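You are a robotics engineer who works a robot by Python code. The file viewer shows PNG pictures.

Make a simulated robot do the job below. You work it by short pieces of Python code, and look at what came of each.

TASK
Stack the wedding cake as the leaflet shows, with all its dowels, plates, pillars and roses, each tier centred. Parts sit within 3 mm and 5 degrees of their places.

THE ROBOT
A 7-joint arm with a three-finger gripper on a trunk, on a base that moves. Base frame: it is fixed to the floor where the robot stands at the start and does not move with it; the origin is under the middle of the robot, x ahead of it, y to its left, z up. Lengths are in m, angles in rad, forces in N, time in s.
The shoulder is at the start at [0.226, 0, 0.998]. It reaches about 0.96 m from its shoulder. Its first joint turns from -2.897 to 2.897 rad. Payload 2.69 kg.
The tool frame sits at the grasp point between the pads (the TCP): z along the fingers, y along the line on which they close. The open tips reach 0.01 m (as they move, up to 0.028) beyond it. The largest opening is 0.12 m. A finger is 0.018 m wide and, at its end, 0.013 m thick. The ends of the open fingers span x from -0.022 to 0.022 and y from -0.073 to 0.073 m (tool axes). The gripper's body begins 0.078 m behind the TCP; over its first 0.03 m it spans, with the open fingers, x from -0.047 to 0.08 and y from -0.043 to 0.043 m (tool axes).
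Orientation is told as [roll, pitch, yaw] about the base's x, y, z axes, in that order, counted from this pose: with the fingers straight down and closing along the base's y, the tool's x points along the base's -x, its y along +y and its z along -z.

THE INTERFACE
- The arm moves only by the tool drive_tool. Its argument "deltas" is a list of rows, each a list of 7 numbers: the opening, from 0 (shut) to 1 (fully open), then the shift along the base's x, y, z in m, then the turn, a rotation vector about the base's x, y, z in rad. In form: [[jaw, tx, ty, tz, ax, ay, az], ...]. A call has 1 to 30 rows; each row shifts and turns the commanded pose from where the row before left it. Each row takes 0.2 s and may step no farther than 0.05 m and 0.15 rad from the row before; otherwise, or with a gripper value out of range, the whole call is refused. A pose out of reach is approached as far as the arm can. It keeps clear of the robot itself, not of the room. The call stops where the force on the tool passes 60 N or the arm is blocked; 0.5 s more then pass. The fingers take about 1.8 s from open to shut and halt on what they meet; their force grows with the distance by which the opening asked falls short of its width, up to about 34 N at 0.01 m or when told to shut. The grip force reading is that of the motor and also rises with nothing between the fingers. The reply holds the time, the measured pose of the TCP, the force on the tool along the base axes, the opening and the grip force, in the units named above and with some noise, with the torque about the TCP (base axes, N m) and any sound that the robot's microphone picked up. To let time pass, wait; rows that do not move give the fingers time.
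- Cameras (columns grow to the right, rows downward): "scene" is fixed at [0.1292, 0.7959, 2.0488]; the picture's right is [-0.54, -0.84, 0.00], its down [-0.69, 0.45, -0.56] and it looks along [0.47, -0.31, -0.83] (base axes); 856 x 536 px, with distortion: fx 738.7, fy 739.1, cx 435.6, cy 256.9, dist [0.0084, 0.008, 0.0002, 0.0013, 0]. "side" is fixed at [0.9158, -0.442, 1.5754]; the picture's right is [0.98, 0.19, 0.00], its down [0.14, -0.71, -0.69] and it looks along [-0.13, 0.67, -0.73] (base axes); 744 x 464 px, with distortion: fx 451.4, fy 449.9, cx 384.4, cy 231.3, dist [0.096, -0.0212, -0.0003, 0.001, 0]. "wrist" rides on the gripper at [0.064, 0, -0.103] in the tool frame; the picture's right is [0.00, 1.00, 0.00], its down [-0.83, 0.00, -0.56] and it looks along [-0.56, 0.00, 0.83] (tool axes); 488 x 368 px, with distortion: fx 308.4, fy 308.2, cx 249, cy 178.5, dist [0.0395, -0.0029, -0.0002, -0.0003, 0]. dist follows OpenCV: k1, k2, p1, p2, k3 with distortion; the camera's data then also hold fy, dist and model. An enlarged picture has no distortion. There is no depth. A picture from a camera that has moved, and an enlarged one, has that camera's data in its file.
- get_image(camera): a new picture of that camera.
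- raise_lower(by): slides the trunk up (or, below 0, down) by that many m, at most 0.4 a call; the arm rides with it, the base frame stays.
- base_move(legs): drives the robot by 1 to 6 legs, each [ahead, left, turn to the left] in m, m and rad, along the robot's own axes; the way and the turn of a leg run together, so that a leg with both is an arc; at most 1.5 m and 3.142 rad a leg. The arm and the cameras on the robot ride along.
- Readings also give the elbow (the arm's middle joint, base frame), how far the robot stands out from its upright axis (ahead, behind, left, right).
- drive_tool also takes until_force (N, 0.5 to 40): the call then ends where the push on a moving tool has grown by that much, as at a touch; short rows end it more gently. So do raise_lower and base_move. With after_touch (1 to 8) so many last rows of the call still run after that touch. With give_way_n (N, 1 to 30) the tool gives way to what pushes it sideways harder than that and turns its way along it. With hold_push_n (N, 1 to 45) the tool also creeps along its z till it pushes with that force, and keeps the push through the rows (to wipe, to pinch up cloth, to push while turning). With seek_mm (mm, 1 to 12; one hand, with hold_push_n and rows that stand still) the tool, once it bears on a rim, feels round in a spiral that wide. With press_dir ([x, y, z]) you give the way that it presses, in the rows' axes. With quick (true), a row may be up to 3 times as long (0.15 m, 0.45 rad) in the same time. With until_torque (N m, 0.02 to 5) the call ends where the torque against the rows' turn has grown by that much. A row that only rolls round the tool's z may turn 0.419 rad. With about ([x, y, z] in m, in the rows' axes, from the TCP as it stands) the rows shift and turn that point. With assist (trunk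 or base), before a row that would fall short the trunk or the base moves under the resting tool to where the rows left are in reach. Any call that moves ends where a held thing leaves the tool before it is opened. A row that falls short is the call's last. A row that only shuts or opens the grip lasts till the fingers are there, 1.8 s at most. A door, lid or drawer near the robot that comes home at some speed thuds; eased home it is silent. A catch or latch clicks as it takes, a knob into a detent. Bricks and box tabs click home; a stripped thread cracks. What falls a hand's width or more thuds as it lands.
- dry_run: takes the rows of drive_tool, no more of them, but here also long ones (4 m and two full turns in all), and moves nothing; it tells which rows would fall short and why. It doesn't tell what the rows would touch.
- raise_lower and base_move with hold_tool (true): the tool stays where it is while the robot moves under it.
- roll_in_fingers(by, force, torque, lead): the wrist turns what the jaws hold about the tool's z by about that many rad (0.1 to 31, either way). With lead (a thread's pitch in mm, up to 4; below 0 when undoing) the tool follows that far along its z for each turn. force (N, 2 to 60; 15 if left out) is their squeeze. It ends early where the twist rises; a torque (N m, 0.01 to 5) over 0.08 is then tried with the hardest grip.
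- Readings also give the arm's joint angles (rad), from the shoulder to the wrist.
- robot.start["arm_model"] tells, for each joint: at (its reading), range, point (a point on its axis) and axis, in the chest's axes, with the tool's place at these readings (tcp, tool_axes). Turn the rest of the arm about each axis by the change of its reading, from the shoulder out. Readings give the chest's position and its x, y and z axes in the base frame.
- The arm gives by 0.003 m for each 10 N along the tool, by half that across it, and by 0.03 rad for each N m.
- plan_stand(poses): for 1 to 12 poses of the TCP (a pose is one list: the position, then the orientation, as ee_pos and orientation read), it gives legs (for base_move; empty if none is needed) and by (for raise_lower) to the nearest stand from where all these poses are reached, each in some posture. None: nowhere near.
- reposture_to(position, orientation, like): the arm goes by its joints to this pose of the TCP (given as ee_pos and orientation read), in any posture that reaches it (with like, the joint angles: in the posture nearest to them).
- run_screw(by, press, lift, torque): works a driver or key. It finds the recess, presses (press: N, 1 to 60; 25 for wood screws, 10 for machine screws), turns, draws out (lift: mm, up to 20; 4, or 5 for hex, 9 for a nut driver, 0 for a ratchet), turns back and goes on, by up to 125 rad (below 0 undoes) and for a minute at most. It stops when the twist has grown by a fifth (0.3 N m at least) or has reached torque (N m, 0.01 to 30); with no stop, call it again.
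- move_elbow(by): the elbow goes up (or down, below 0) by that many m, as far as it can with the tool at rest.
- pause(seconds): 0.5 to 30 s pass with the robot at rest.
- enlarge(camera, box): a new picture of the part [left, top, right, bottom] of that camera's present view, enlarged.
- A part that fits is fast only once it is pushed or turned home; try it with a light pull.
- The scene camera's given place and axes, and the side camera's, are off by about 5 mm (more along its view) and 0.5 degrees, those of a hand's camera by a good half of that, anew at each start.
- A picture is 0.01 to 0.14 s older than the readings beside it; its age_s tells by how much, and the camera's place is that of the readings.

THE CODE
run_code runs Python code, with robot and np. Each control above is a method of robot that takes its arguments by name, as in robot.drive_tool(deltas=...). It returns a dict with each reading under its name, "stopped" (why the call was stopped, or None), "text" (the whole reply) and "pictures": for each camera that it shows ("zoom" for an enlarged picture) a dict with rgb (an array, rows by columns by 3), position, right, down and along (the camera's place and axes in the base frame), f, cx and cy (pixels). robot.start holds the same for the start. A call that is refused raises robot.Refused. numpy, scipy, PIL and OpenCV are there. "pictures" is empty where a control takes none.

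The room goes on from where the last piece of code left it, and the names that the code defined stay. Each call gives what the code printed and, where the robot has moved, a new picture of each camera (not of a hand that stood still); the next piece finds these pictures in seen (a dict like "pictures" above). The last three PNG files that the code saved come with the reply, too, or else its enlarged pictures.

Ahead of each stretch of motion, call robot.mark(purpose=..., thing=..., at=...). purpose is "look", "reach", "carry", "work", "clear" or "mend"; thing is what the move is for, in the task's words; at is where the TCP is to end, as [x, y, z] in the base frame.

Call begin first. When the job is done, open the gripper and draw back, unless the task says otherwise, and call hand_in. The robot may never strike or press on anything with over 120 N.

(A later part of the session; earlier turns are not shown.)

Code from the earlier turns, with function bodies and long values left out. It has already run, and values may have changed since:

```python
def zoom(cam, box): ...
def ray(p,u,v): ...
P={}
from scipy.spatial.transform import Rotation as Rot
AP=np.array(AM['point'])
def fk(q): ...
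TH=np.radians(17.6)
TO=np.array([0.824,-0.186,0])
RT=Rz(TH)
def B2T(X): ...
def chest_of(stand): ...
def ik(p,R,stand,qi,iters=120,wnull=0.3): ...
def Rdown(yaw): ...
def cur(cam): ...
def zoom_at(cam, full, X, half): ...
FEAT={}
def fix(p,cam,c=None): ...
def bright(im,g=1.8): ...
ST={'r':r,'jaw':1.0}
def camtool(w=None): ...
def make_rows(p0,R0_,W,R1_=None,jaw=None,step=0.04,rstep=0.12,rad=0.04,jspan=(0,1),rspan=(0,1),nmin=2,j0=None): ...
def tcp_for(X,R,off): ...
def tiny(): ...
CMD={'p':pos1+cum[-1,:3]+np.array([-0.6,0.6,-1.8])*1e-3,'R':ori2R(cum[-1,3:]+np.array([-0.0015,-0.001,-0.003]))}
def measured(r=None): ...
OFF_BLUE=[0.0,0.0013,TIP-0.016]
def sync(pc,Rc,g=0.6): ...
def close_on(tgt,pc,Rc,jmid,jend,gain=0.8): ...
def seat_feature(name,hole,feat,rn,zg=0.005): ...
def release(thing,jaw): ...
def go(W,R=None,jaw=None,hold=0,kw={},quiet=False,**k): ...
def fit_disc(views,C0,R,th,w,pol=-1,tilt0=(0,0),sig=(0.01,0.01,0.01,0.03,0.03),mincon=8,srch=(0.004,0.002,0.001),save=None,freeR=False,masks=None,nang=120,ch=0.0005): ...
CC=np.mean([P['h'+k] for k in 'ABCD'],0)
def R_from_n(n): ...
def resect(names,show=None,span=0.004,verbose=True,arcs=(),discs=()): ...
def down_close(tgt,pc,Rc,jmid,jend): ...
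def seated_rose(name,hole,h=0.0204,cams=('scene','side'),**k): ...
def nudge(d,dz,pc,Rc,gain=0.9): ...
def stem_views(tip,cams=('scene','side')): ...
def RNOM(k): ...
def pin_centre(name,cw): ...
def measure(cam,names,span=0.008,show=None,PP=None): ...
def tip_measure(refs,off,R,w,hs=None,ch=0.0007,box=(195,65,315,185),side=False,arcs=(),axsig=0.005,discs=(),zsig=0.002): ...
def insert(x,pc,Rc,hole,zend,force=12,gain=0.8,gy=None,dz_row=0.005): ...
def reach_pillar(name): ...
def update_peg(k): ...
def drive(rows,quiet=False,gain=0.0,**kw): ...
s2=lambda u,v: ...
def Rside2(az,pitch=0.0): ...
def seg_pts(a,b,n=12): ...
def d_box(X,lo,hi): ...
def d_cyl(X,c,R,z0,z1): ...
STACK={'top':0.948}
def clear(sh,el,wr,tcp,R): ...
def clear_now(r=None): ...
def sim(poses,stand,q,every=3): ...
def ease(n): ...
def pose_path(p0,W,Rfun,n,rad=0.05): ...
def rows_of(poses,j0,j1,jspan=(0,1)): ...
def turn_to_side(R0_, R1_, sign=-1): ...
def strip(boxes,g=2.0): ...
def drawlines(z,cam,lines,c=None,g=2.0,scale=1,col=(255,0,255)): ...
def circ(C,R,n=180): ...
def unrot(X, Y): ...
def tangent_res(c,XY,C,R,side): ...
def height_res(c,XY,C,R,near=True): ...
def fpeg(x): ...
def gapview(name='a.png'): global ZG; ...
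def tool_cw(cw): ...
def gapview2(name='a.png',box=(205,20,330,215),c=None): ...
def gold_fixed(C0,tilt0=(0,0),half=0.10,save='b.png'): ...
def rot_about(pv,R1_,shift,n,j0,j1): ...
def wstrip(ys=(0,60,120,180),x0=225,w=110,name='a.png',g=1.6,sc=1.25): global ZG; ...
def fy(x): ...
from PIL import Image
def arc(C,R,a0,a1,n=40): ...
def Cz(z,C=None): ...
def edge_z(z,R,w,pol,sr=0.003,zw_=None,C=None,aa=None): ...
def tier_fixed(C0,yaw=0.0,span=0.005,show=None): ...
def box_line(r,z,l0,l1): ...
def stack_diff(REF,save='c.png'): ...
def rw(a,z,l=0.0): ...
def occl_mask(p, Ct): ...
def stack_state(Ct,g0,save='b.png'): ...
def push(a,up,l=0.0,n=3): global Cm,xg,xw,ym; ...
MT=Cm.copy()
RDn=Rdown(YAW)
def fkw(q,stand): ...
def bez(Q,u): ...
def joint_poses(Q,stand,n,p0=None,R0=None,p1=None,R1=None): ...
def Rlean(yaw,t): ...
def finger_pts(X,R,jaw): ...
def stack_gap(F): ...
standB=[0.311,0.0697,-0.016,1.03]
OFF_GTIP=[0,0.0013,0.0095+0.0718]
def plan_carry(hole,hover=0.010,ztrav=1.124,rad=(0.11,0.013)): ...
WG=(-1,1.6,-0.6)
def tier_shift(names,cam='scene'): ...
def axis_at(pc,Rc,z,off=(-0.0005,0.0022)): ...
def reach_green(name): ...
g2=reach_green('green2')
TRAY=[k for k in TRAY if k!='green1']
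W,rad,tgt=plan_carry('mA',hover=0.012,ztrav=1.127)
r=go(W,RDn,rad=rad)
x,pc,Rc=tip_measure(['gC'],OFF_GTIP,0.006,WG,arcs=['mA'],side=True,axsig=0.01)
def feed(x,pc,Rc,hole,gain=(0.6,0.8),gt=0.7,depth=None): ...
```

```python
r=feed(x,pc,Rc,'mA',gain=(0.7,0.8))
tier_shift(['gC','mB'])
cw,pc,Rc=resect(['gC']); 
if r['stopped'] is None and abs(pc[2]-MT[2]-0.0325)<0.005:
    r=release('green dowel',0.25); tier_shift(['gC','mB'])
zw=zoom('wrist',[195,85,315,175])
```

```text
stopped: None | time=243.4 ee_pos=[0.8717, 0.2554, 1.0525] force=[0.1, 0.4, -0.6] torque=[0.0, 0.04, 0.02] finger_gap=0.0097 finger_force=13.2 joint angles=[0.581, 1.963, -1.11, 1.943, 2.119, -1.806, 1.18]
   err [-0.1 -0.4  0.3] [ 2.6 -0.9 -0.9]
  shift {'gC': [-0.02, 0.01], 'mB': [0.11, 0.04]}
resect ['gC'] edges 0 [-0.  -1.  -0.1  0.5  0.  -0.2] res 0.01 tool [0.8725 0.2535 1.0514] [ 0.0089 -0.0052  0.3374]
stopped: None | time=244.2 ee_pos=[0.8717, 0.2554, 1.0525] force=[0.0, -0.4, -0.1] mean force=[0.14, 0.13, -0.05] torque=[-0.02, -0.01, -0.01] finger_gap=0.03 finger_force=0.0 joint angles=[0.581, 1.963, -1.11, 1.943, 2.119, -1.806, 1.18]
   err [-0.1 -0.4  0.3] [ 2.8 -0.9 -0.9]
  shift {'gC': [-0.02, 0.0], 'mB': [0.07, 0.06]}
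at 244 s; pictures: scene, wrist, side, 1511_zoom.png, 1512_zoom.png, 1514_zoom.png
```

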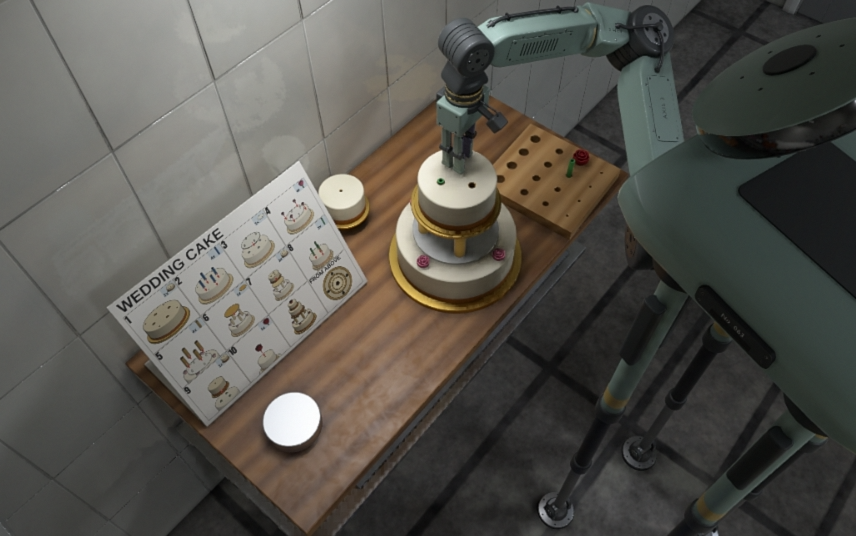

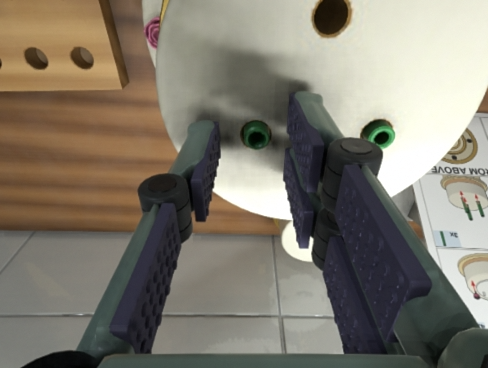

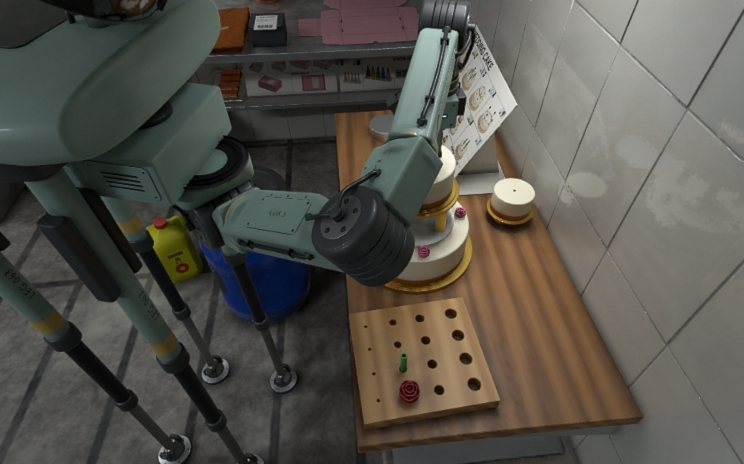

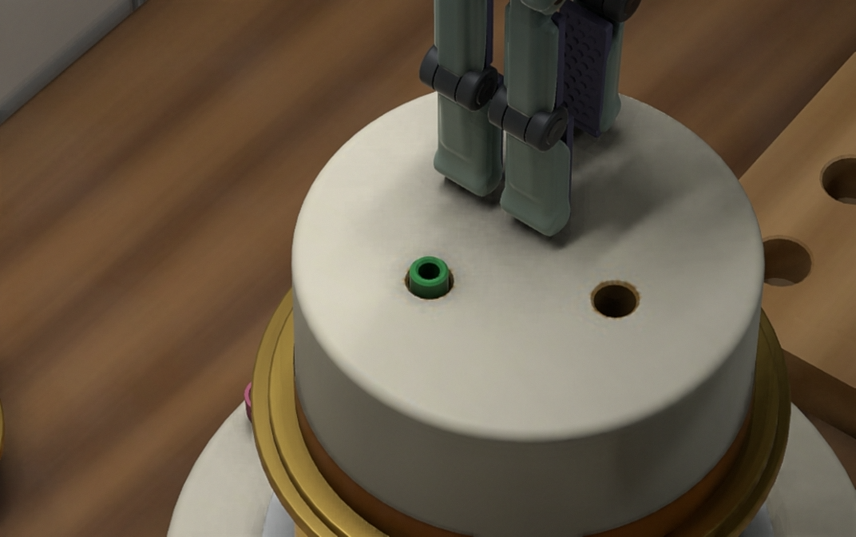

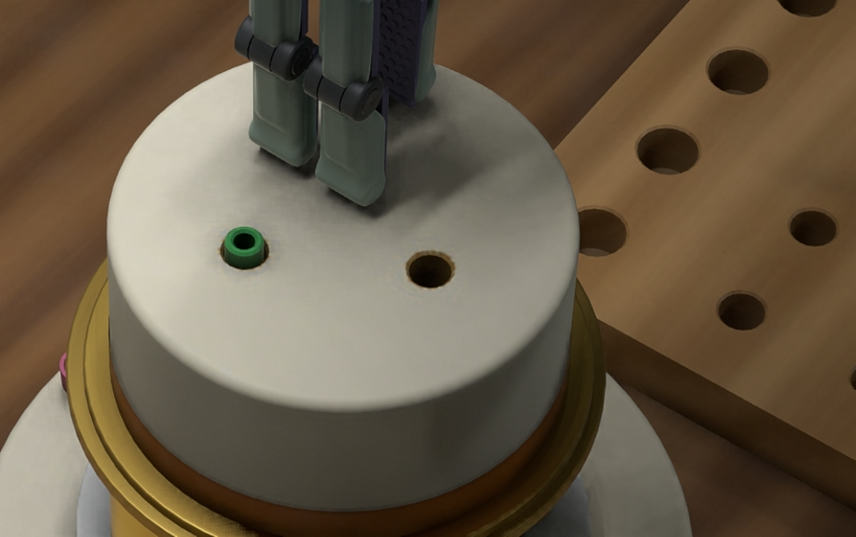

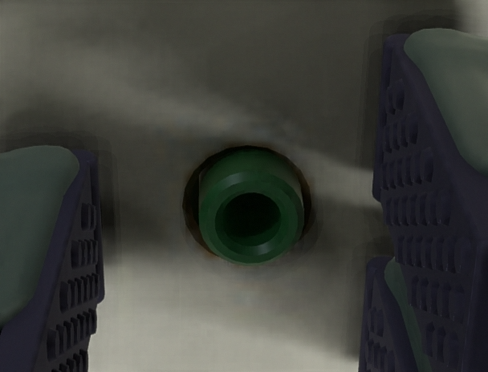

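```python
sync(*measured(),0.5)
g3=reach_green('green3')
TRAY=[k for k in TRAY if k!='green2']
cw,pc,Rc=resect(TRAY,show='a.png'); print(np.round((g3-pc)*1e3,1))
seat_feature('gA','mA',FEAT['green2'],0.00333)
```

```text
stopped: None | time=247.6 ee_pos=[0.8726, -0.0483, 0.8487] force=[-0.4, 0.2, -0.6] torque=[0.0, 0.02, -0.01] finger_gap=0.03 finger_force=0.0 joint angles=[1.466, 1.649, -1.449, 2.292, 1.712, -1.607, 0.485]
   err [0.1 1.9 1.2] [ 0.8 -0.9 -1.1]
   elbow [-0.243 -0.031  1.064] wrist [0.087 0.116 1.083] clear (('wrist', 'greens'), 0.073)
resect ['tb3'] edges 0 [ 0.1 -2.   0.1  1.2  0.1 -0. ] res 0.01 tool [ 0.871  -0.0475  0.8471] [0.0007 0.0003 0.3402]
[ 1.5 -2.   0.2]
gA proud [-0.2 -0.2  4.4] 3.3 0.05
at 248 s; pictures: scene, wrist, side, a.png
```

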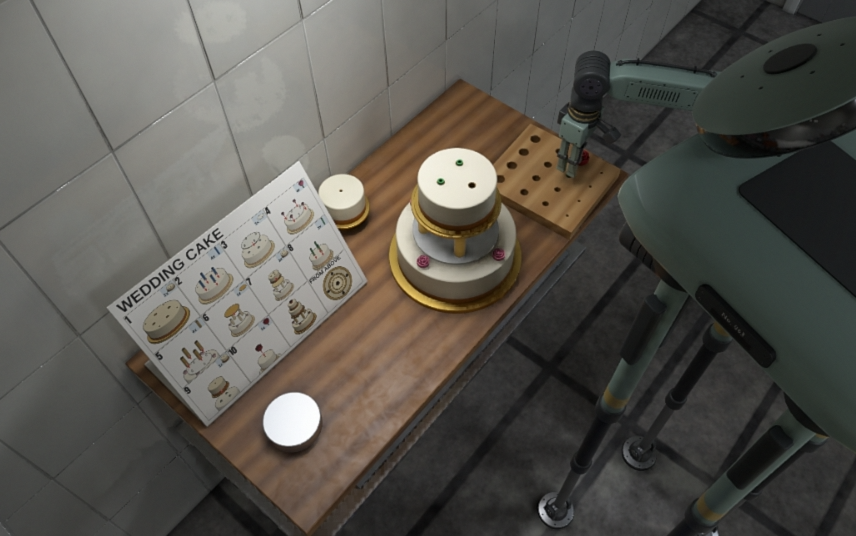

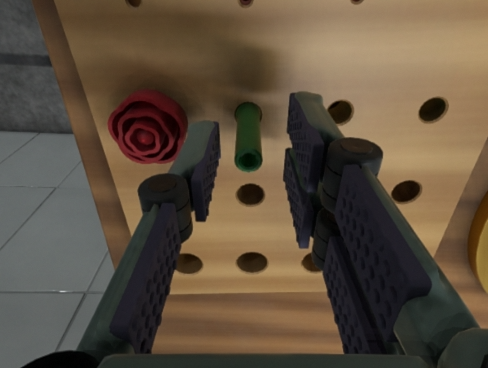

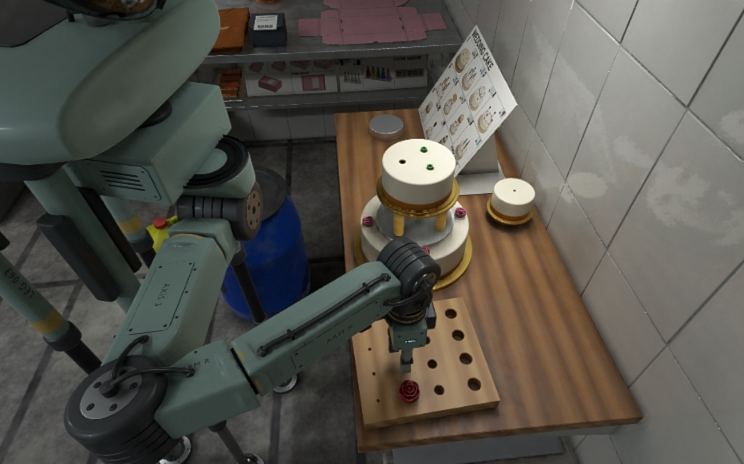

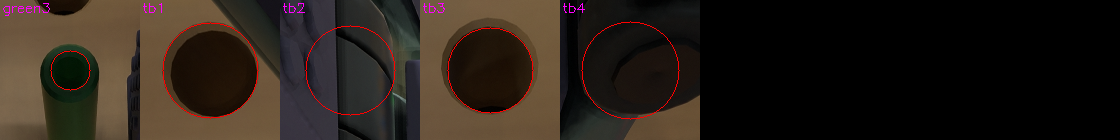

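```python
r=close_on(g3,pc,Rc,0.19,0.04,gain=0.8)
assert 0.007<r['finger_gap']<0.012
W,rad,tgt=plan_carry('mB',hover=0.011,ztrav=1.127,rad=(0.13,0.013))
robot.mark(purpose='carry',thing='green dowel',at=[float(tgt[0]),float(tgt[1]),float(MT[2]+0.032)])
r=go(W,RDn,rad=rad); clear_now()
x,pc,Rc=tip_measure(['gC','gA'],OFF_GTIP,0.006,WG,arcs=['mB'],axsig=0.008)
print('tip - hole',np.round((x[:3]-P['mB'])*1e3,1))
```

```text
stopped: None | time=248.5 ee_pos=[0.8752, -0.0498, 0.8487] force=[-0.1, 0.7, 0.0] torque=[0.01, 0.0, 0.0] finger_gap=0.0101 finger_force=16.6 joint angles=[1.464, 1.649, -1.449, 2.283, 1.71, -1.609, 0.478]
   err [ 2.2 -0.   1.4] [ 0.1 -1.9 -1.7]
stopped: None | time=252.2 ee_pos=[0.8181, 0.2654, 1.1105] force=[0.9, 0.3, 0.8] torque=[0.01, 0.0, 0.0] finger_gap=0.0101 finger_force=15.7 joint angles=[0.539, 2.047, -0.972, 1.932, 2.258, -1.881, 1.307]
   err [ 2.  -0.3 -1.5] [ 0.4 -2.9 -2. ]
   elbow [0.025 0.111 1.213] wrist [0.13  0.432 1.345] clear (('wrist', 'stack'), 0.149)
resect ['mB'] edges 0 [-0.9 -1.6 -0.3  1.1 -0.7 -0.2] res 0.01 tool [0.8169 0.2648 1.1096] [-0.0008 -0.0021  0.3388]
tip [ 0.8165  0.2666  1.0256 -0.0002 -0.0001] fit 0.09 in tool [-0.   1.9 84. ]
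tip - hole [ 0.8 -0.8  6. ]
at 252 s; pictures: scene, wrist, side, a.png
```

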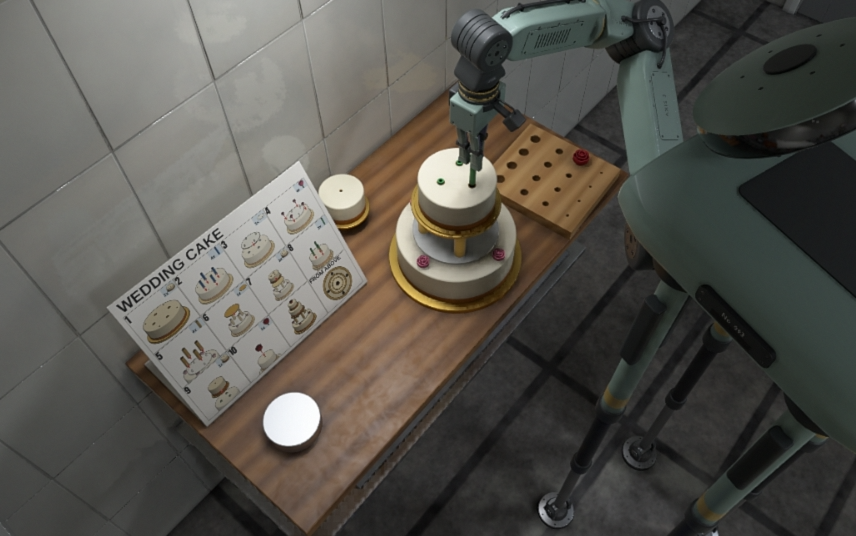

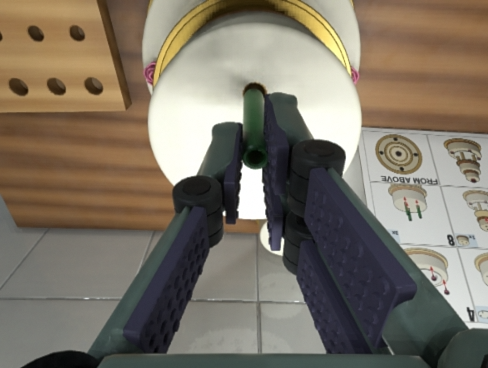

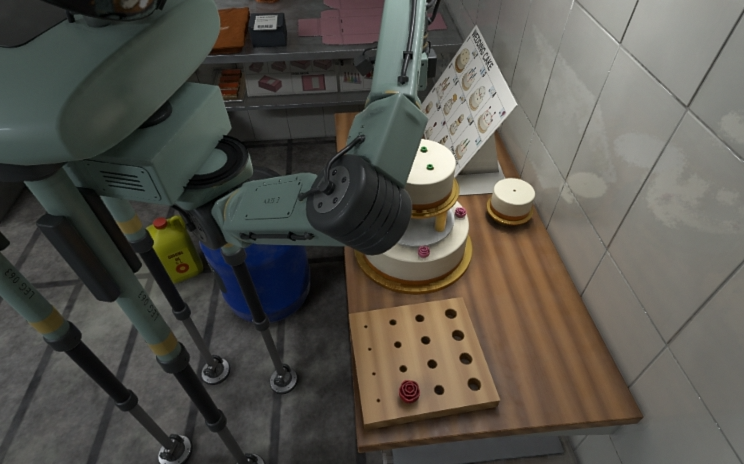

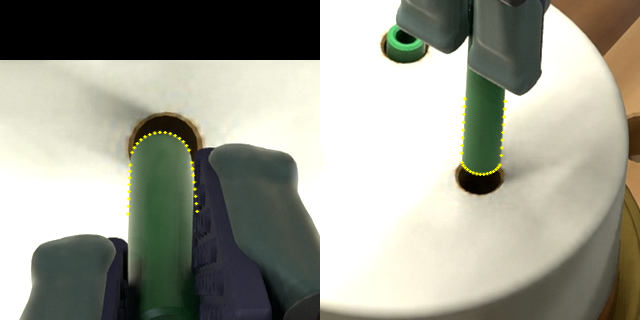

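```python
r=feed(x,pc,Rc,'mB',gain=(1.0,0.8))
tier_shift(['gC','gA'])
pc,Rc=measured()
if r['stopped'] is None and abs(pc[2]-MT[2]-0.0335)<0.005:
    r=release('green dowel',0.25); tier_shift(['gC','gA'])
zw=zoom('wrist',[195,85,315,175]); Image.fromarray(bright(zw['rgb'],1.5)).save('a.png')
```

```text
stopped: None | time=255.3 ee_pos=[0.817, 0.2655, 1.0542] force=[-1.1, -0.4, 0.6] torque=[0.01, 0.03, -0.01] finger_gap=0.0101 finger_force=16.1 joint angles=[0.552, 1.972, -1.044, 2.054, 2.185, -1.799, 1.339]
   err [ 2.  -0.8  1.5] [ 1.3  1.  -0.6]
  shift {'gC': [0.12, 0.05]}
stopped: None | time=256.1 ee_pos=[0.8184, 0.2641, 1.0546] force=[0.3, -0.2, 0.0] mean force=[-0.42, -0.14, 0.19] torque=[-0.03, 0.01, 0.05] finger_gap=0.0298 finger_force=0.1 joint angles=[0.552, 1.97, -1.044, 2.053, 2.183, -1.801, 1.335]
   err [ 2.  -1.3  1.8] [ 1.2  1.4 -0.6]
  shift {'gC': [0.06, -0.03]}
at 256 s; pictures: scene, wrist, side, a.png
```

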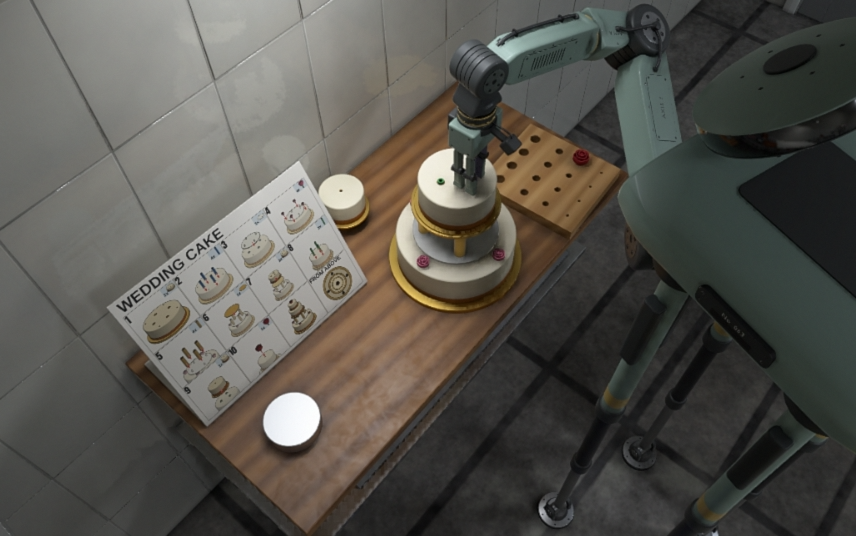

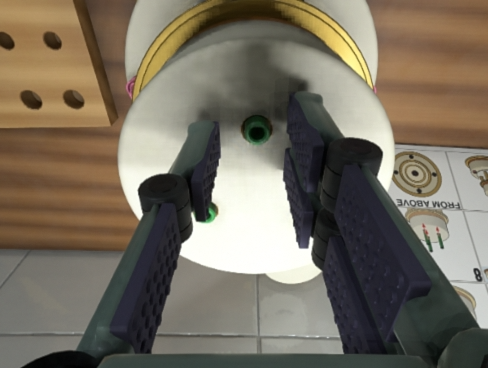

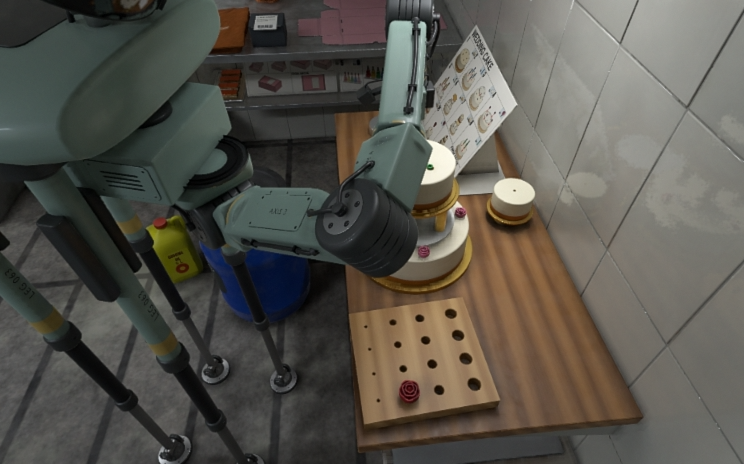

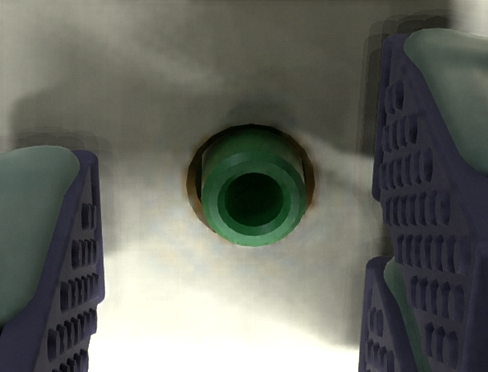

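```python
def poses_of(p,R,rows):
    out=[(p.copy(),R.copy())]
    for w in rows: p=p+np.array(w[1:4]); R=Rot.from_rotvec(w[4:7]).as_matrix()@R; out.append((p,R))
    return out
def sim2(poses,stand,q,wnull=0.0,every=3,pr=True):
    c,Rc_=chest_of(stand); sh=c+Rc_@AP[1]
    for i,(p,R) in enumerate(poses):
        q,e,el,wr=ik(p,R,stand,q,iters=20,wnull=wnull)
        F=(seg_pts(el,wr,30)-TO)@RT; dd=d_cyl(F,(0.161,0.435),0.074,0.76,STACK['top']).min()
        if pr and (i%every==0 or i==len(poses)-1): print(i,round(e,4),np.round(q,2),'el',np.round(B2T(el),3),'fore axis gap',round(dd,3))
    return q
# check of the model on an earlier move
qt=np.array([0.415,1.998,-1.157,1.89,2.121,-1.792,1.276]); p0,R0_,_=fkw(qt,standB)
rows=make_rows(p0,R0_,[[p0[0],p0[1],1.08],[g2[0],g2[1],1.08],g2],RDn,rad=[0.02,0.12])
for wn in(0,0.05): print(np.round(sim2(poses_of(p0,R0_,rows),standB,qt,wn,pr=False),2))
RT_=Rdown(TH); TT=P['top'].copy(); gT=np.r_[TT[:2],0.834]-RT_@np.array([0,0.0013,0]); hovT=gT+[0,0,0.052]
p=CMD['p']; side=RT@np.array([-0.02,-0.035,0])
W=[[p[0],p[1],1.085],np.r_[(gT+side)[:2],1.085],hovT+[0,0,0.035],hovT]
rows=make_rows(p,CMD['R'],W,RT_,jaw=0.93,rad=[0.02,0.09,0.03],jspan=(0.3,0.95))
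PS=poses_of(p,CMD['R'],rows)
sim2(PS+[(gT,RT_)],standB,np.array(ST['r']['joint angles']),0.0,every=2)
for (X,R),w in zip(PS[1:],rows): print(np.round(B2T(X),3),round(w[0],2),round(stack_gap(finger_pts(X,R,w[0])),3))
print(robot.dry_run(deltas=rows+[[0.93,0,0,-0.052,0,0,0]])['text'])
```

```text
[ 1.36  1.4  -1.33  2.4   1.64 -1.86  0.68]
[ 1.41  1.67 -1.43  2.4   1.74 -1.59  0.65]
0 0.0 [ 0.54  1.98 -1.04  2.07  2.2  -1.79  1.36] el [0.039 0.097 1.189] fore axis gap 0.237
2 0.0 [ 0.51  2.02 -1.03  1.95  2.21 -1.85  1.31] el [0.043 0.111 1.202] fore axis gap 0.256
4 0.0 [ 0.38  2.02 -1.16  1.72  2.1  -1.87  1.17] el [0.07  0.142 1.198] fore axis gap 0.243
6 0.0 [ 0.23  2.01 -1.27  1.45  1.99 -1.89  1.01] el [0.097 0.184 1.193] fore axis gap 0.227
8 0.0 [ 0.06  1.98 -1.39  1.15  1.89 -1.89  0.84] el [0.123 0.234 1.179] fore axis gap 0.196
10 0.0 [-0.01  1.89 -1.47  1.08  1.81 -1.81  0.81] el [0.141 0.254 1.147] fore axis gap 0.155
12 0.0 [-0.02  1.8  -1.53  1.13  1.76 -1.7   0.85] el [0.152 0.255 1.112] fore axis gap 0.116
14 0.0 [-0.02  1.74 -1.56  1.17  1.72 -1.64  0.87] el [0.156 0.252 1.09 ] fore axis gap 0.093
15 0.0 [-0.01  1.67 -1.61  1.2   1.68 -1.57  0.88] el [0.158 0.247 1.065] fore axis gap 0.07
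[0.129 0.433 1.066] 0.25 0.013
[0.149 0.436 1.085] 0.25 0.032
[0.187 0.441 1.085] 0.25 0.032
[0.224 0.446 1.085] 0.25 0.032
[0.262 0.451 1.085] 0.29 0.033
[0.299 0.455 1.085] 0.37 0.058
[0.336 0.461 1.082] 0.46 0.091
[0.37  0.468 1.068] 0.54 0.124
[0.394 0.477 1.04 ] 0.63 0.147
[0.404 0.485 1.005] 0.71 0.143
[0.408 0.493 0.968] 0.8 0.127
[0.412 0.5   0.931] 0.88 0.12
[0.414 0.503 0.899] 0.93 0.12
[0.414 0.503 0.886] 0.93 0.12
every row is in reach
at 256 s; pictures: scene, wrist, side
```

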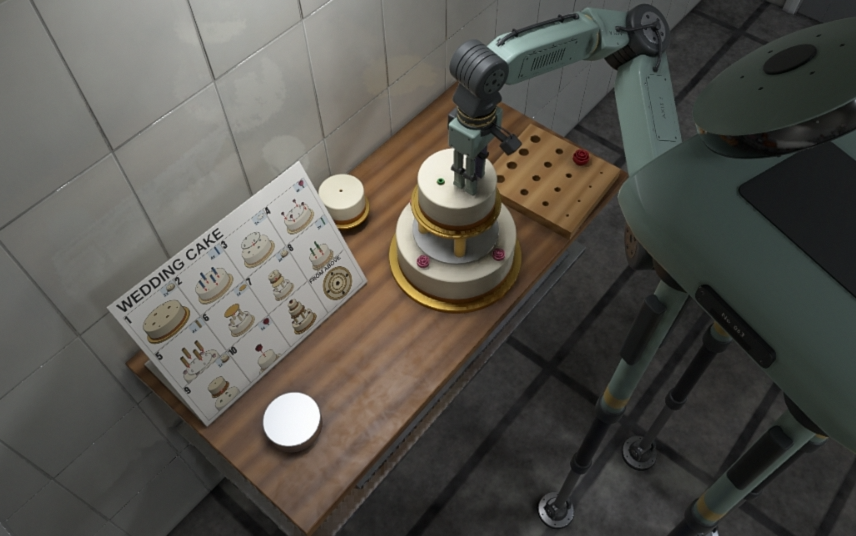

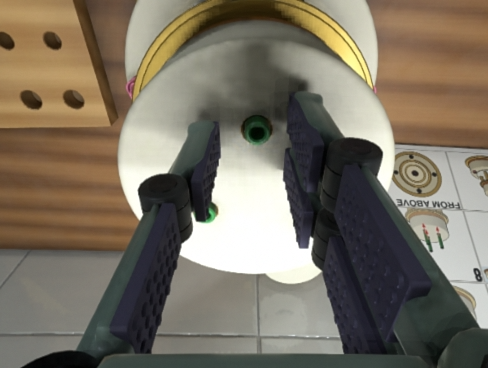

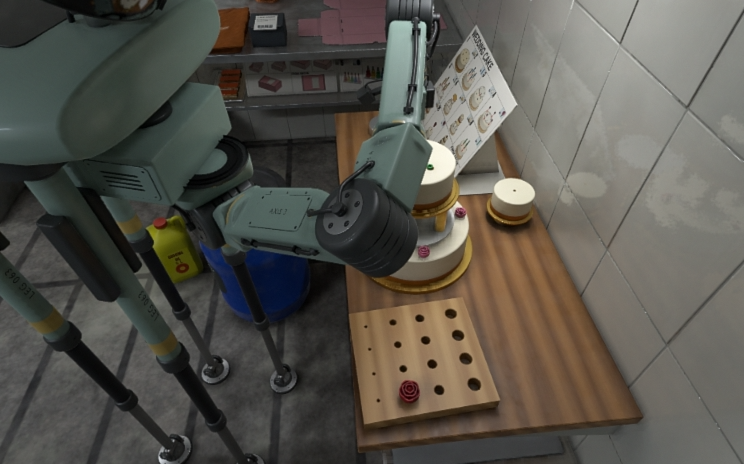

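```python
robot.mark(purpose='reach',thing='top tier',at=list(map(float,gT)))
r=go(W,RT_,jaw=0.93,rad=[0.02,0.09,0.03],jspan=(0.3,0.95)); clear_now()
def fore_gap():
    r=ST['r']; t,Rr,pts,_=fk(np.array(r['joint angles'])); Rc_=np.array(r['chest axes']).T; Wp=np.array(r['chest position'])+pts@Rc_.T
    print('   forearm axis to stack',round(d_cyl((seg_pts(Wp[3],Wp[5],30)-TO)@RT,(0.161,0.435),0.074,0.76,STACK['top']).min(),3))
fore_gap()
seat_feature('gB','mB',FEAT['green2'],0.00333)
cw,pc,Rc=resect(['top'],show='a.png'); print(np.round(RT.T@(gT-pc)*1e3,1))
```

```text
stopped: None | time=259.3 ee_pos=[1.0662, 0.4176, 0.8863] force=[0.3, 0.1, -0.2] torque=[0.02, -0.02, 0.0] finger_gap=0.1116 finger_force=0.1 joint angles=[-0.021, 1.731, -1.559, 1.136, 1.714, -1.649, 0.848]
   err [-0.2 -0.   0. ] [ 1.8  3.4 -0.9]
   elbow [0.15  0.257 1.088] wrist [0.415 0.502 1.121] clear (('wrist', 'wall'), 0.015)
   forearm axis to stack 0.089
gB proud [-0.1 -0.1  4.7] 3.29 0.04
resect ['top'] edges 0 [-1.9 -2.3 -0.2  0.9 -0.8 -0.1] res 0.02 tool [1.0653 0.4166 0.8845] [0.0025 0.0036 0.3074]
[  1.9   1.3 -50.5]
at 259 s; pictures: scene, wrist, side, a.png
```

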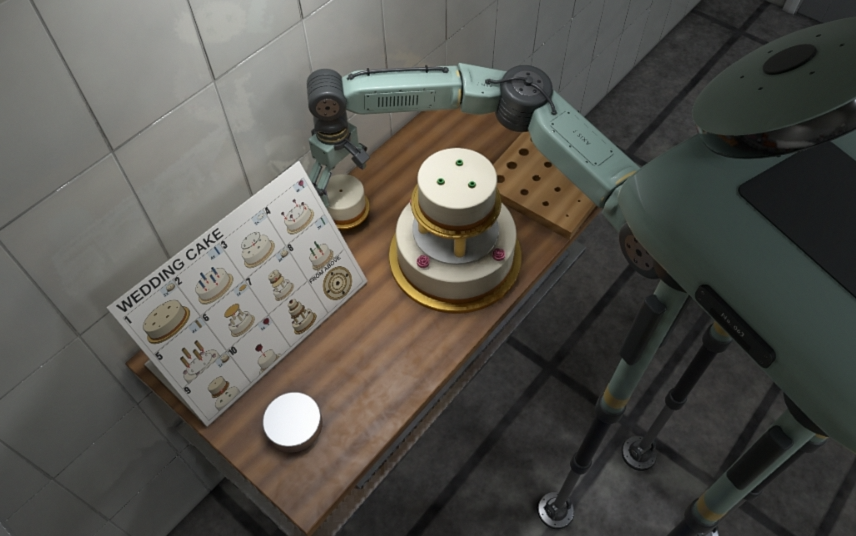

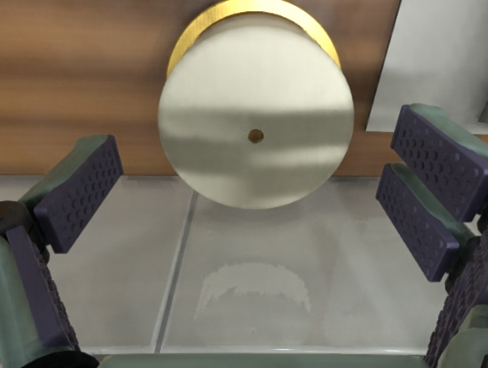

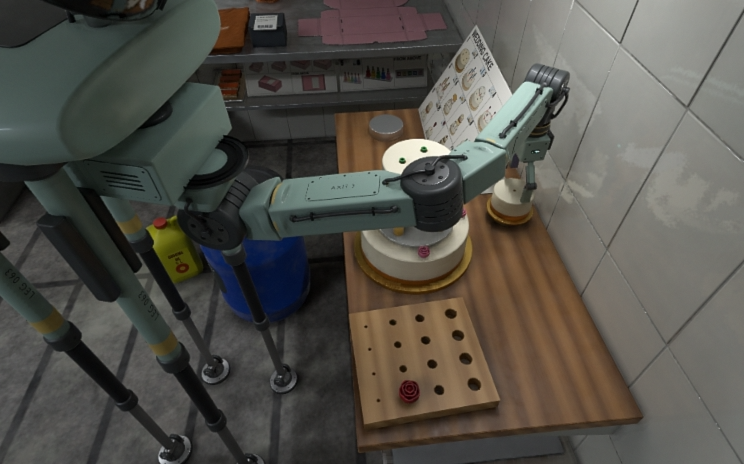

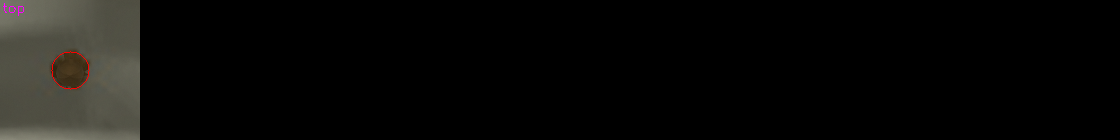

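```python
sync(pc,Rc,0.6); d=gT-pc; d[:2]*=0.8
r=go([CMD['p']+d*[1,1,0.4],CMD['p']+d],RT_,rad=0.015,kw=dict(until_force=8),step=0.012); clear_now(); fore_gap()
cw,pc,Rc=resect(['top'],show='a.png'); print(np.round(RT.T@(gT-pc)*1e3,1))
```

```text
stopped: None | time=261.7 ee_pos=[1.0692, 0.4201, 0.8364] force=[0.4, 0.3, 0.6] torque=[0.0, 0.0, 0.01] finger_gap=0.1116 finger_force=0.0 joint angles=[-0.024, 1.655, -1.583, 1.141, 1.656, -1.593, 0.85]
   err [1.8 1.9 2.3] [ 1.8  4.4 -0.1]
   elbow [0.154 0.257 1.06 ] wrist [0.419 0.503 1.071] clear (('fore', 'stack'), -0.001)
   forearm axis to stack 0.064
resect ['top'] edges 0 [-1.9 -1.6  0.1  0.5 -0.6  0. ] res 0.01 tool [1.0677 0.4188 0.8365] [0.0026 0.0044 0.3084]
[-1.2 -0.1 -2.5]
at 262 s; pictures: scene, wrist, side, a.png
```

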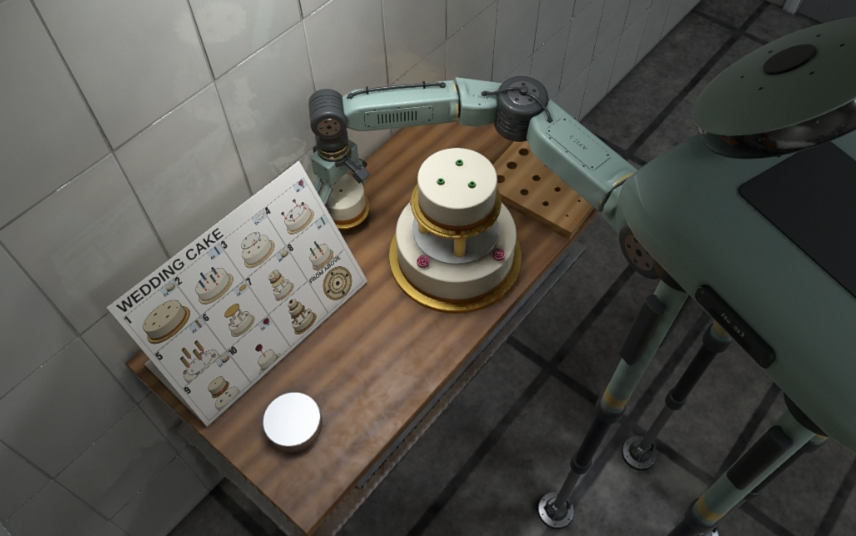

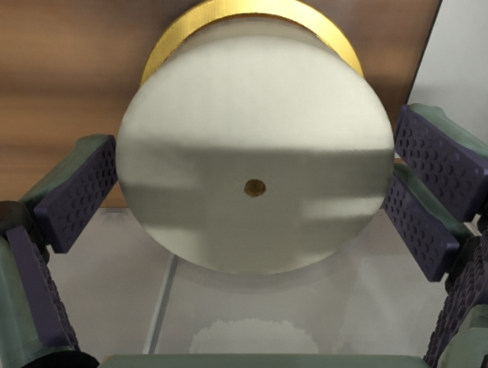

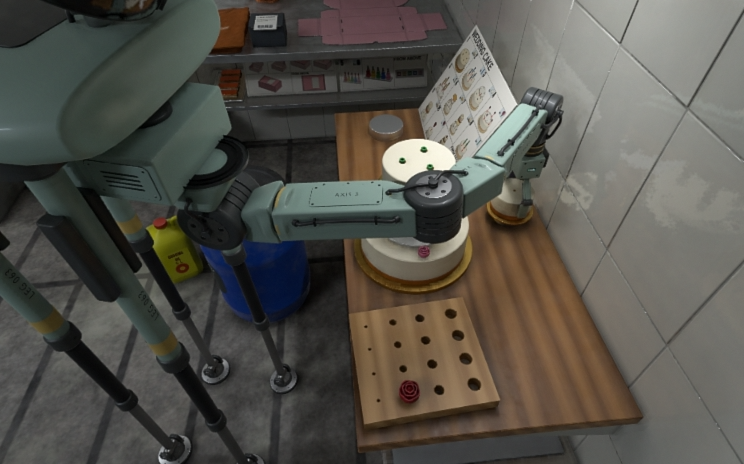

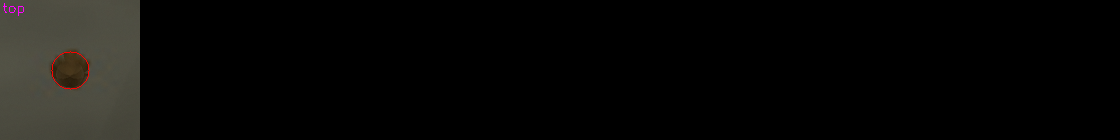

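```python
r=drive([[0.745,0,0,0,0,0,0]])
tier_shift(['top','gA','gB','gC'])
cw,pc,Rc=resect(['top']); print('hole in tool',Rc.T@(P['top']-pc))
zw=zoom('wrist',[0,0,488,368]); tiny()
```

```text
stopped: None | time=262.7 ee_pos=[1.0692, 0.4201, 0.8369] force=[0.1, 0.8, 1.1] mean force=[0.02, 0.03, 0.46] torque=[0.05, 0.0, -0.01] finger_gap=0.0933 finger_force=12.8 joint angles=[-0.023, 1.655, -1.581, 1.141, 1.656, -1.595, 0.85]
   err [1.8 1.9 2.8] [ 2.3  3.7 -0.1]
  shift {'top': [0.06, -0.14], 'gA': [0.06, -0.02], 'gB': [-0.0, 0.01], 'gC': [0.04, -0.01]}
resect ['top'] edges 0 [-1.8 -1.5  0.   0.5 -0.6  0. ] res 0.01 tool [1.0676 0.4189 0.837 ] [0.0029 0.004  0.3084]
hole in tool [ 0.0011  0.0011 -0.0133]
at 263 s; pictures: scene, wrist, side, t.png
```

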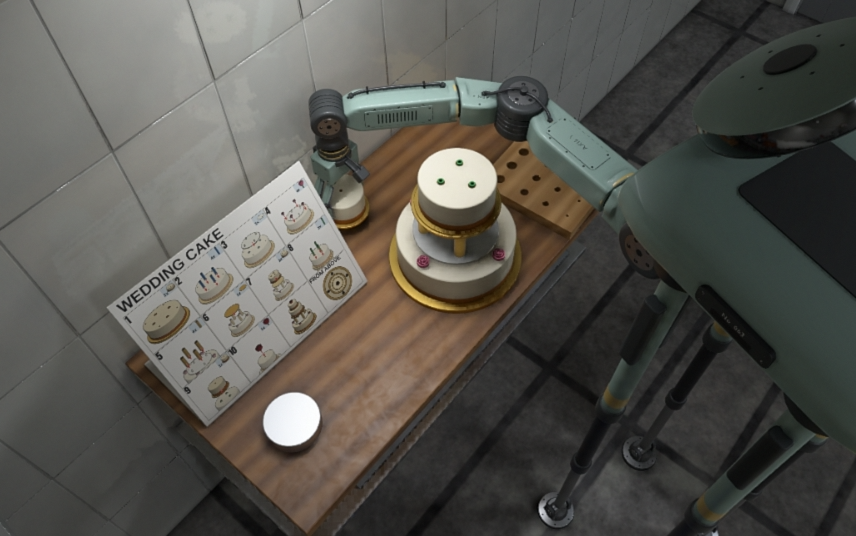

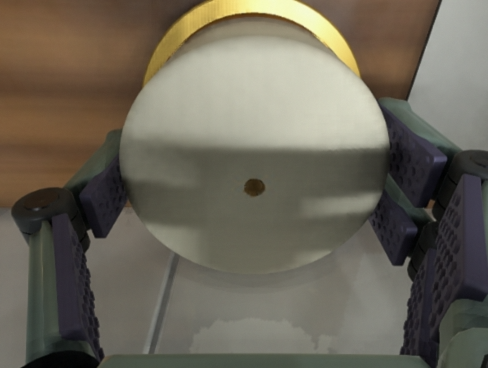

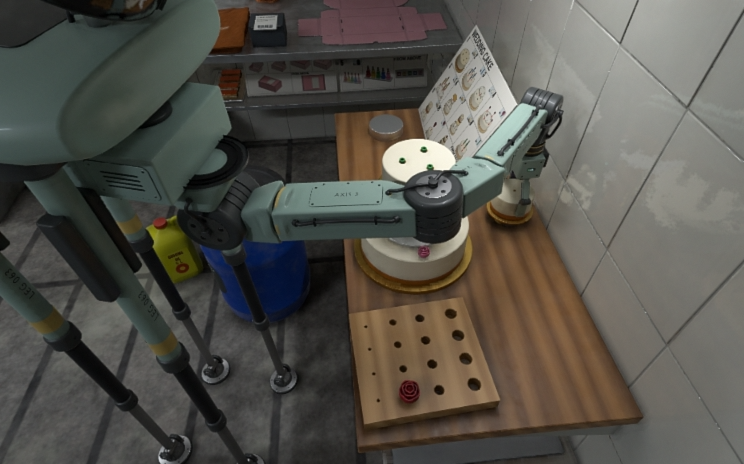

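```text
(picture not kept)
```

```python
OFF_TOP=np.array([0.0011,0.0011,-0.0133]); HTOP=0.060
AIMT=np.array([0.8464,0.2777,MT[2]+0.0045+HTOP])
endT=AIMT-RT_@OFF_TOP; hv=endT+[0,0,0.013]
sync(pc,Rc,0.6); p=CMD['p']
W=[p+[0,0,0.05],np.r_[(p+side)[:2],1.108],np.r_[hv[:2],1.108],hv]; rad=[0.03,0.09,0.02]
rows=make_rows(p,CMD['R'],W,RT_,jaw=0.735,rad=rad,jspan=(0,0.02),step=0.034)
for X,R in poses_of(p,CMD['R'],rows)[1:]: print(np.round(B2T(X),3),'r',round(np.linalg.norm((X-CC)[:2]),3),'bottom',round(X[2]-0.0467,3))
t=robot.dry_run(deltas=rows)['text']; print(t); assert 'every row' in t
robot.mark(purpose='carry',thing='top tier',at=list(map(float,endT)))
r=go(W,RT_,jaw=0.735,rad=rad,jspan=(0,0.02),step=0.034); clear_now(); print(camtool()[0],hv)
```

```text
[0.415 0.503 0.847] r 0.263 bottom 0.801
[0.415 0.502 0.875] r 0.263 bottom 0.828
[0.413 0.5   0.907] r 0.26 bottom 0.86
[0.41  0.495 0.939] r 0.256 bottom 0.892
[0.407 0.49  0.97 ] r 0.252 bottom 0.924
[0.404 0.485 1.002] r 0.249 bottom 0.955
[0.401 0.48  1.034] r 0.244 bottom 0.987
[0.391 0.474 1.064] r 0.233 bottom 1.017
[0.371 0.467 1.088] r 0.213 bottom 1.042
[0.344 0.461 1.103] r 0.185 bottom 1.056
[0.312 0.456 1.108] r 0.153 bottom 1.061
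[0.28  0.451 1.108] r 0.12 bottom 1.061
[0.248 0.447 1.108] r 0.088 bottom 1.061
[0.216 0.442 1.108] r 0.056 bottom 1.061
[0.184 0.437 1.108] r 0.024 bottom 1.061
[0.163 0.434 1.095] r 0.003 bottom 1.048
[0.163 0.434 1.084] r 0.002 bottom 1.037
every row is in reach
stopped: None | time=266.5 ee_pos=[0.8485, 0.2779, 1.0855] force=[-0.2, -0.3, -2.1] torque=[-0.01, 0.01, 0.02] finger_gap=0.0928 finger_force=14.8 joint angles=[0.492, 2.016, -1.063, 1.887, 2.178, -1.862, 1.286]
   err [1.  1.  1.9] [-4.8  2.4 -0.5]
   elbow [0.041 0.119 1.201] wrist [0.165 0.436 1.322] clear (('wrist', 'stack'), 0.127)
[0.849  0.2782 1.0857] [0.8478 0.277  1.0837]
at 266 s; pictures: scene, wrist, side
```

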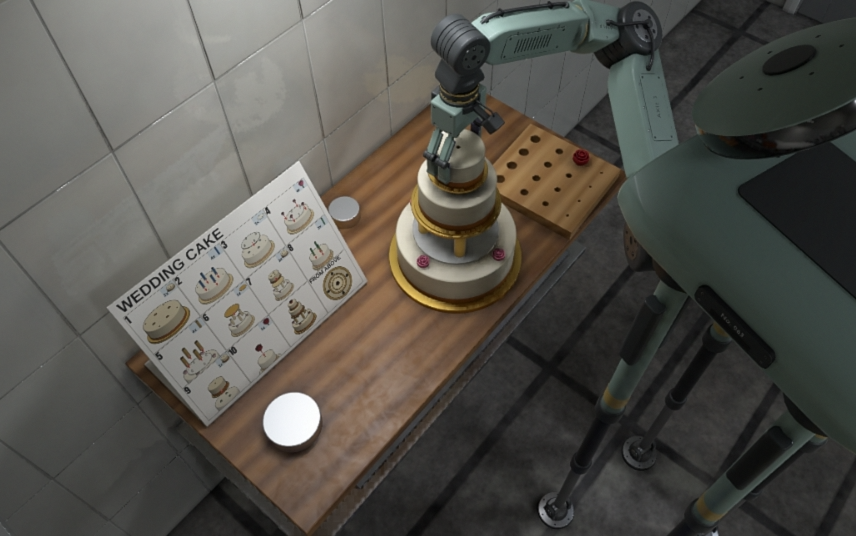

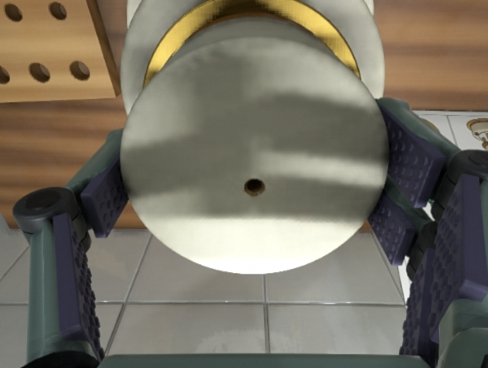

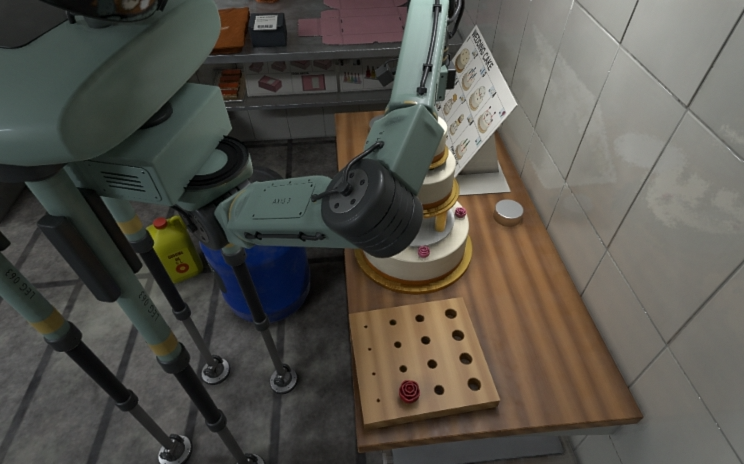

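```python
pc,Rc=camtool(); Ht=pc+Rc@OFF_TOP; print('by arm',Ht, np.round((Ht-AIMT)*1e3,1))
def top_views(Ht):
    return [zoom_at(c,fix(cur(c),c),Ht-[0,0,0.04],0.075) for c in('scene','side')]
zs,zd=top_views(Ht)
L=[circ(Ht-[0,0,0.0558],0.0555,90),circ(Ht-[0,0,0.060],0.0555,90),circ(Ht,0.0037,12),circ(MT,0.0675,120)]
Image.fromarray(np.hstack([drawlines(zs,'scene',L,g=1.3)[:460],drawlines(zd,'side',L,g=1.3)[:460]])).save('a.png')
zw=zoom('wrist',[100,0,410,233]); Image.fromarray(drawlines(zw,'wrist',L+[circ(MT-[0,0,0.005],0.0728,120)],g=1.3,scale=2)).save('b.png')
```

```text
by arm [0.8477 0.2789 1.099 ] [ 1.3  1.2 15. ]
at 266 s; pictures: a.png, b.png
```

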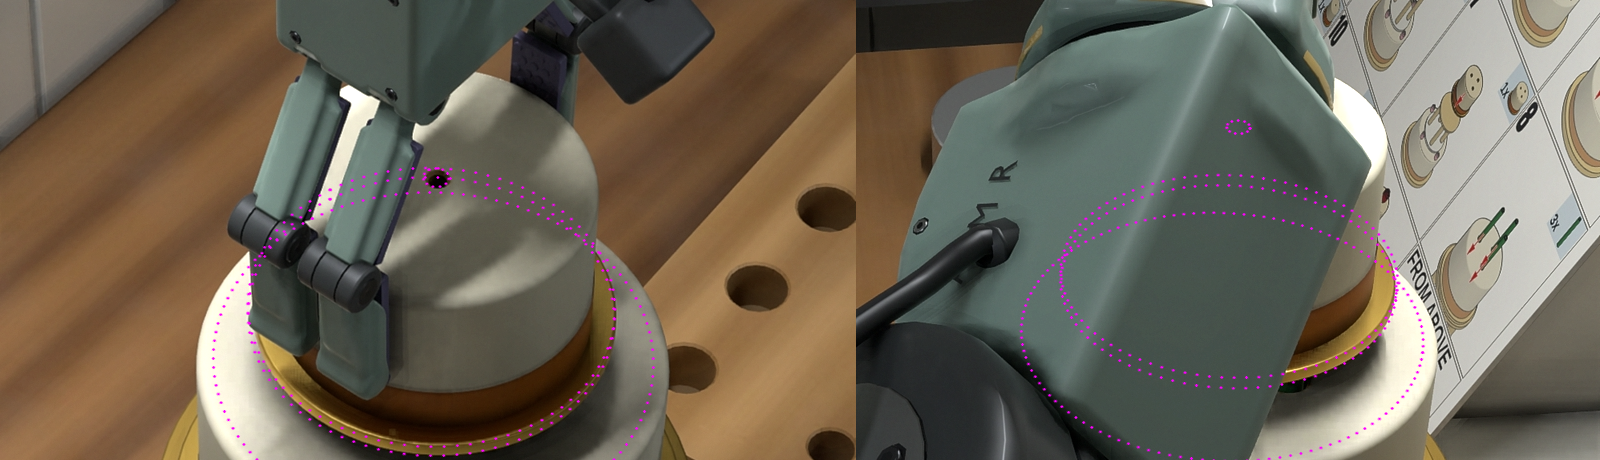

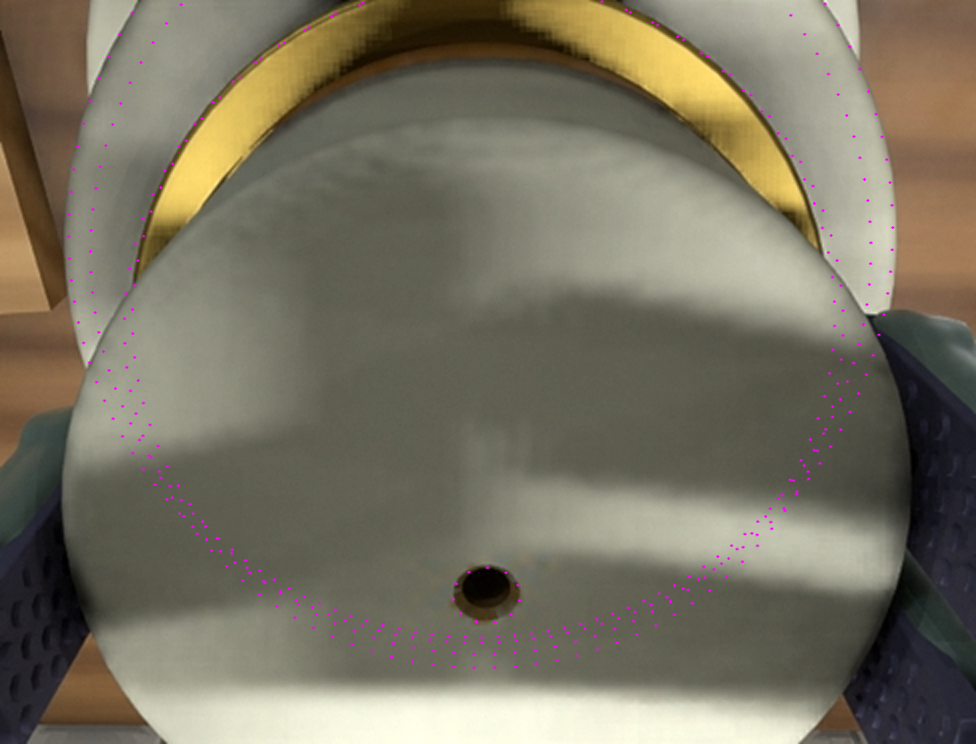

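```python
def top_fit(Ht,sidex=0.025,freeR=True):
    P['top']=Ht.copy(); m=measure('scene',['top'],span=0.004)['top']; o,d=ray(fix(m['p'],'scene'),*m['uv'])
    zs,zd=top_views(Ht); vs=[fix(zs,'scene'),fix(zd,'side')]
    def ang(X,c): v=X[:,:2]-Ht[:2]; return np.degrees(np.angle((v@[1,1j])*np.exp(-1j*np.radians(c))))
    masks=[lambda X:np.abs(ang(X,175))<60, lambda X:(np.abs(ang(X,-25))<35)&(X[:,0]-Ht[0]>sidex)]
    xb,e,sd=fit_disc(vs,Ht-[0,0,0.0558],0.0555,0.0042,(0.5,0.5,-1.0),sig=(.005,.005,.003,0.003,0.003),ch=0.0008,save='a.png',srch=(0.0025,0.0012,0.0008),mincon=5,masks=masks,nang=240,freeR=freeR)
    Hs=o+d*((xb[2]+0.0558-o[2])/d[2])
    print('board',xb,round(e,2),np.round(sd*1e3,2),'| off',np.round((xb[:3]+[0,0,0.0558]-AIMT)*1e3,1),'| hole ray at that height',np.round((Hs-AIMT)*1e3,1),round(m['r']*1e3,2),round(m['e']*1e3,2))
    return xb,Hs,(o,d)
xb,Hs,ry=top_fit(Ht)
```

```text
board [ 0.8475  0.2772  1.042  -0.0303 -0.0021  0.0549] 0.1 [0.08 0.17 0.12 3.44 3.56 0.08] | off [ 1.1 -0.5 13.8] | hole ray at that height [ 1.4  0.6 13.8] 3.66 0.09
at 266 s; pictures: a.png
```

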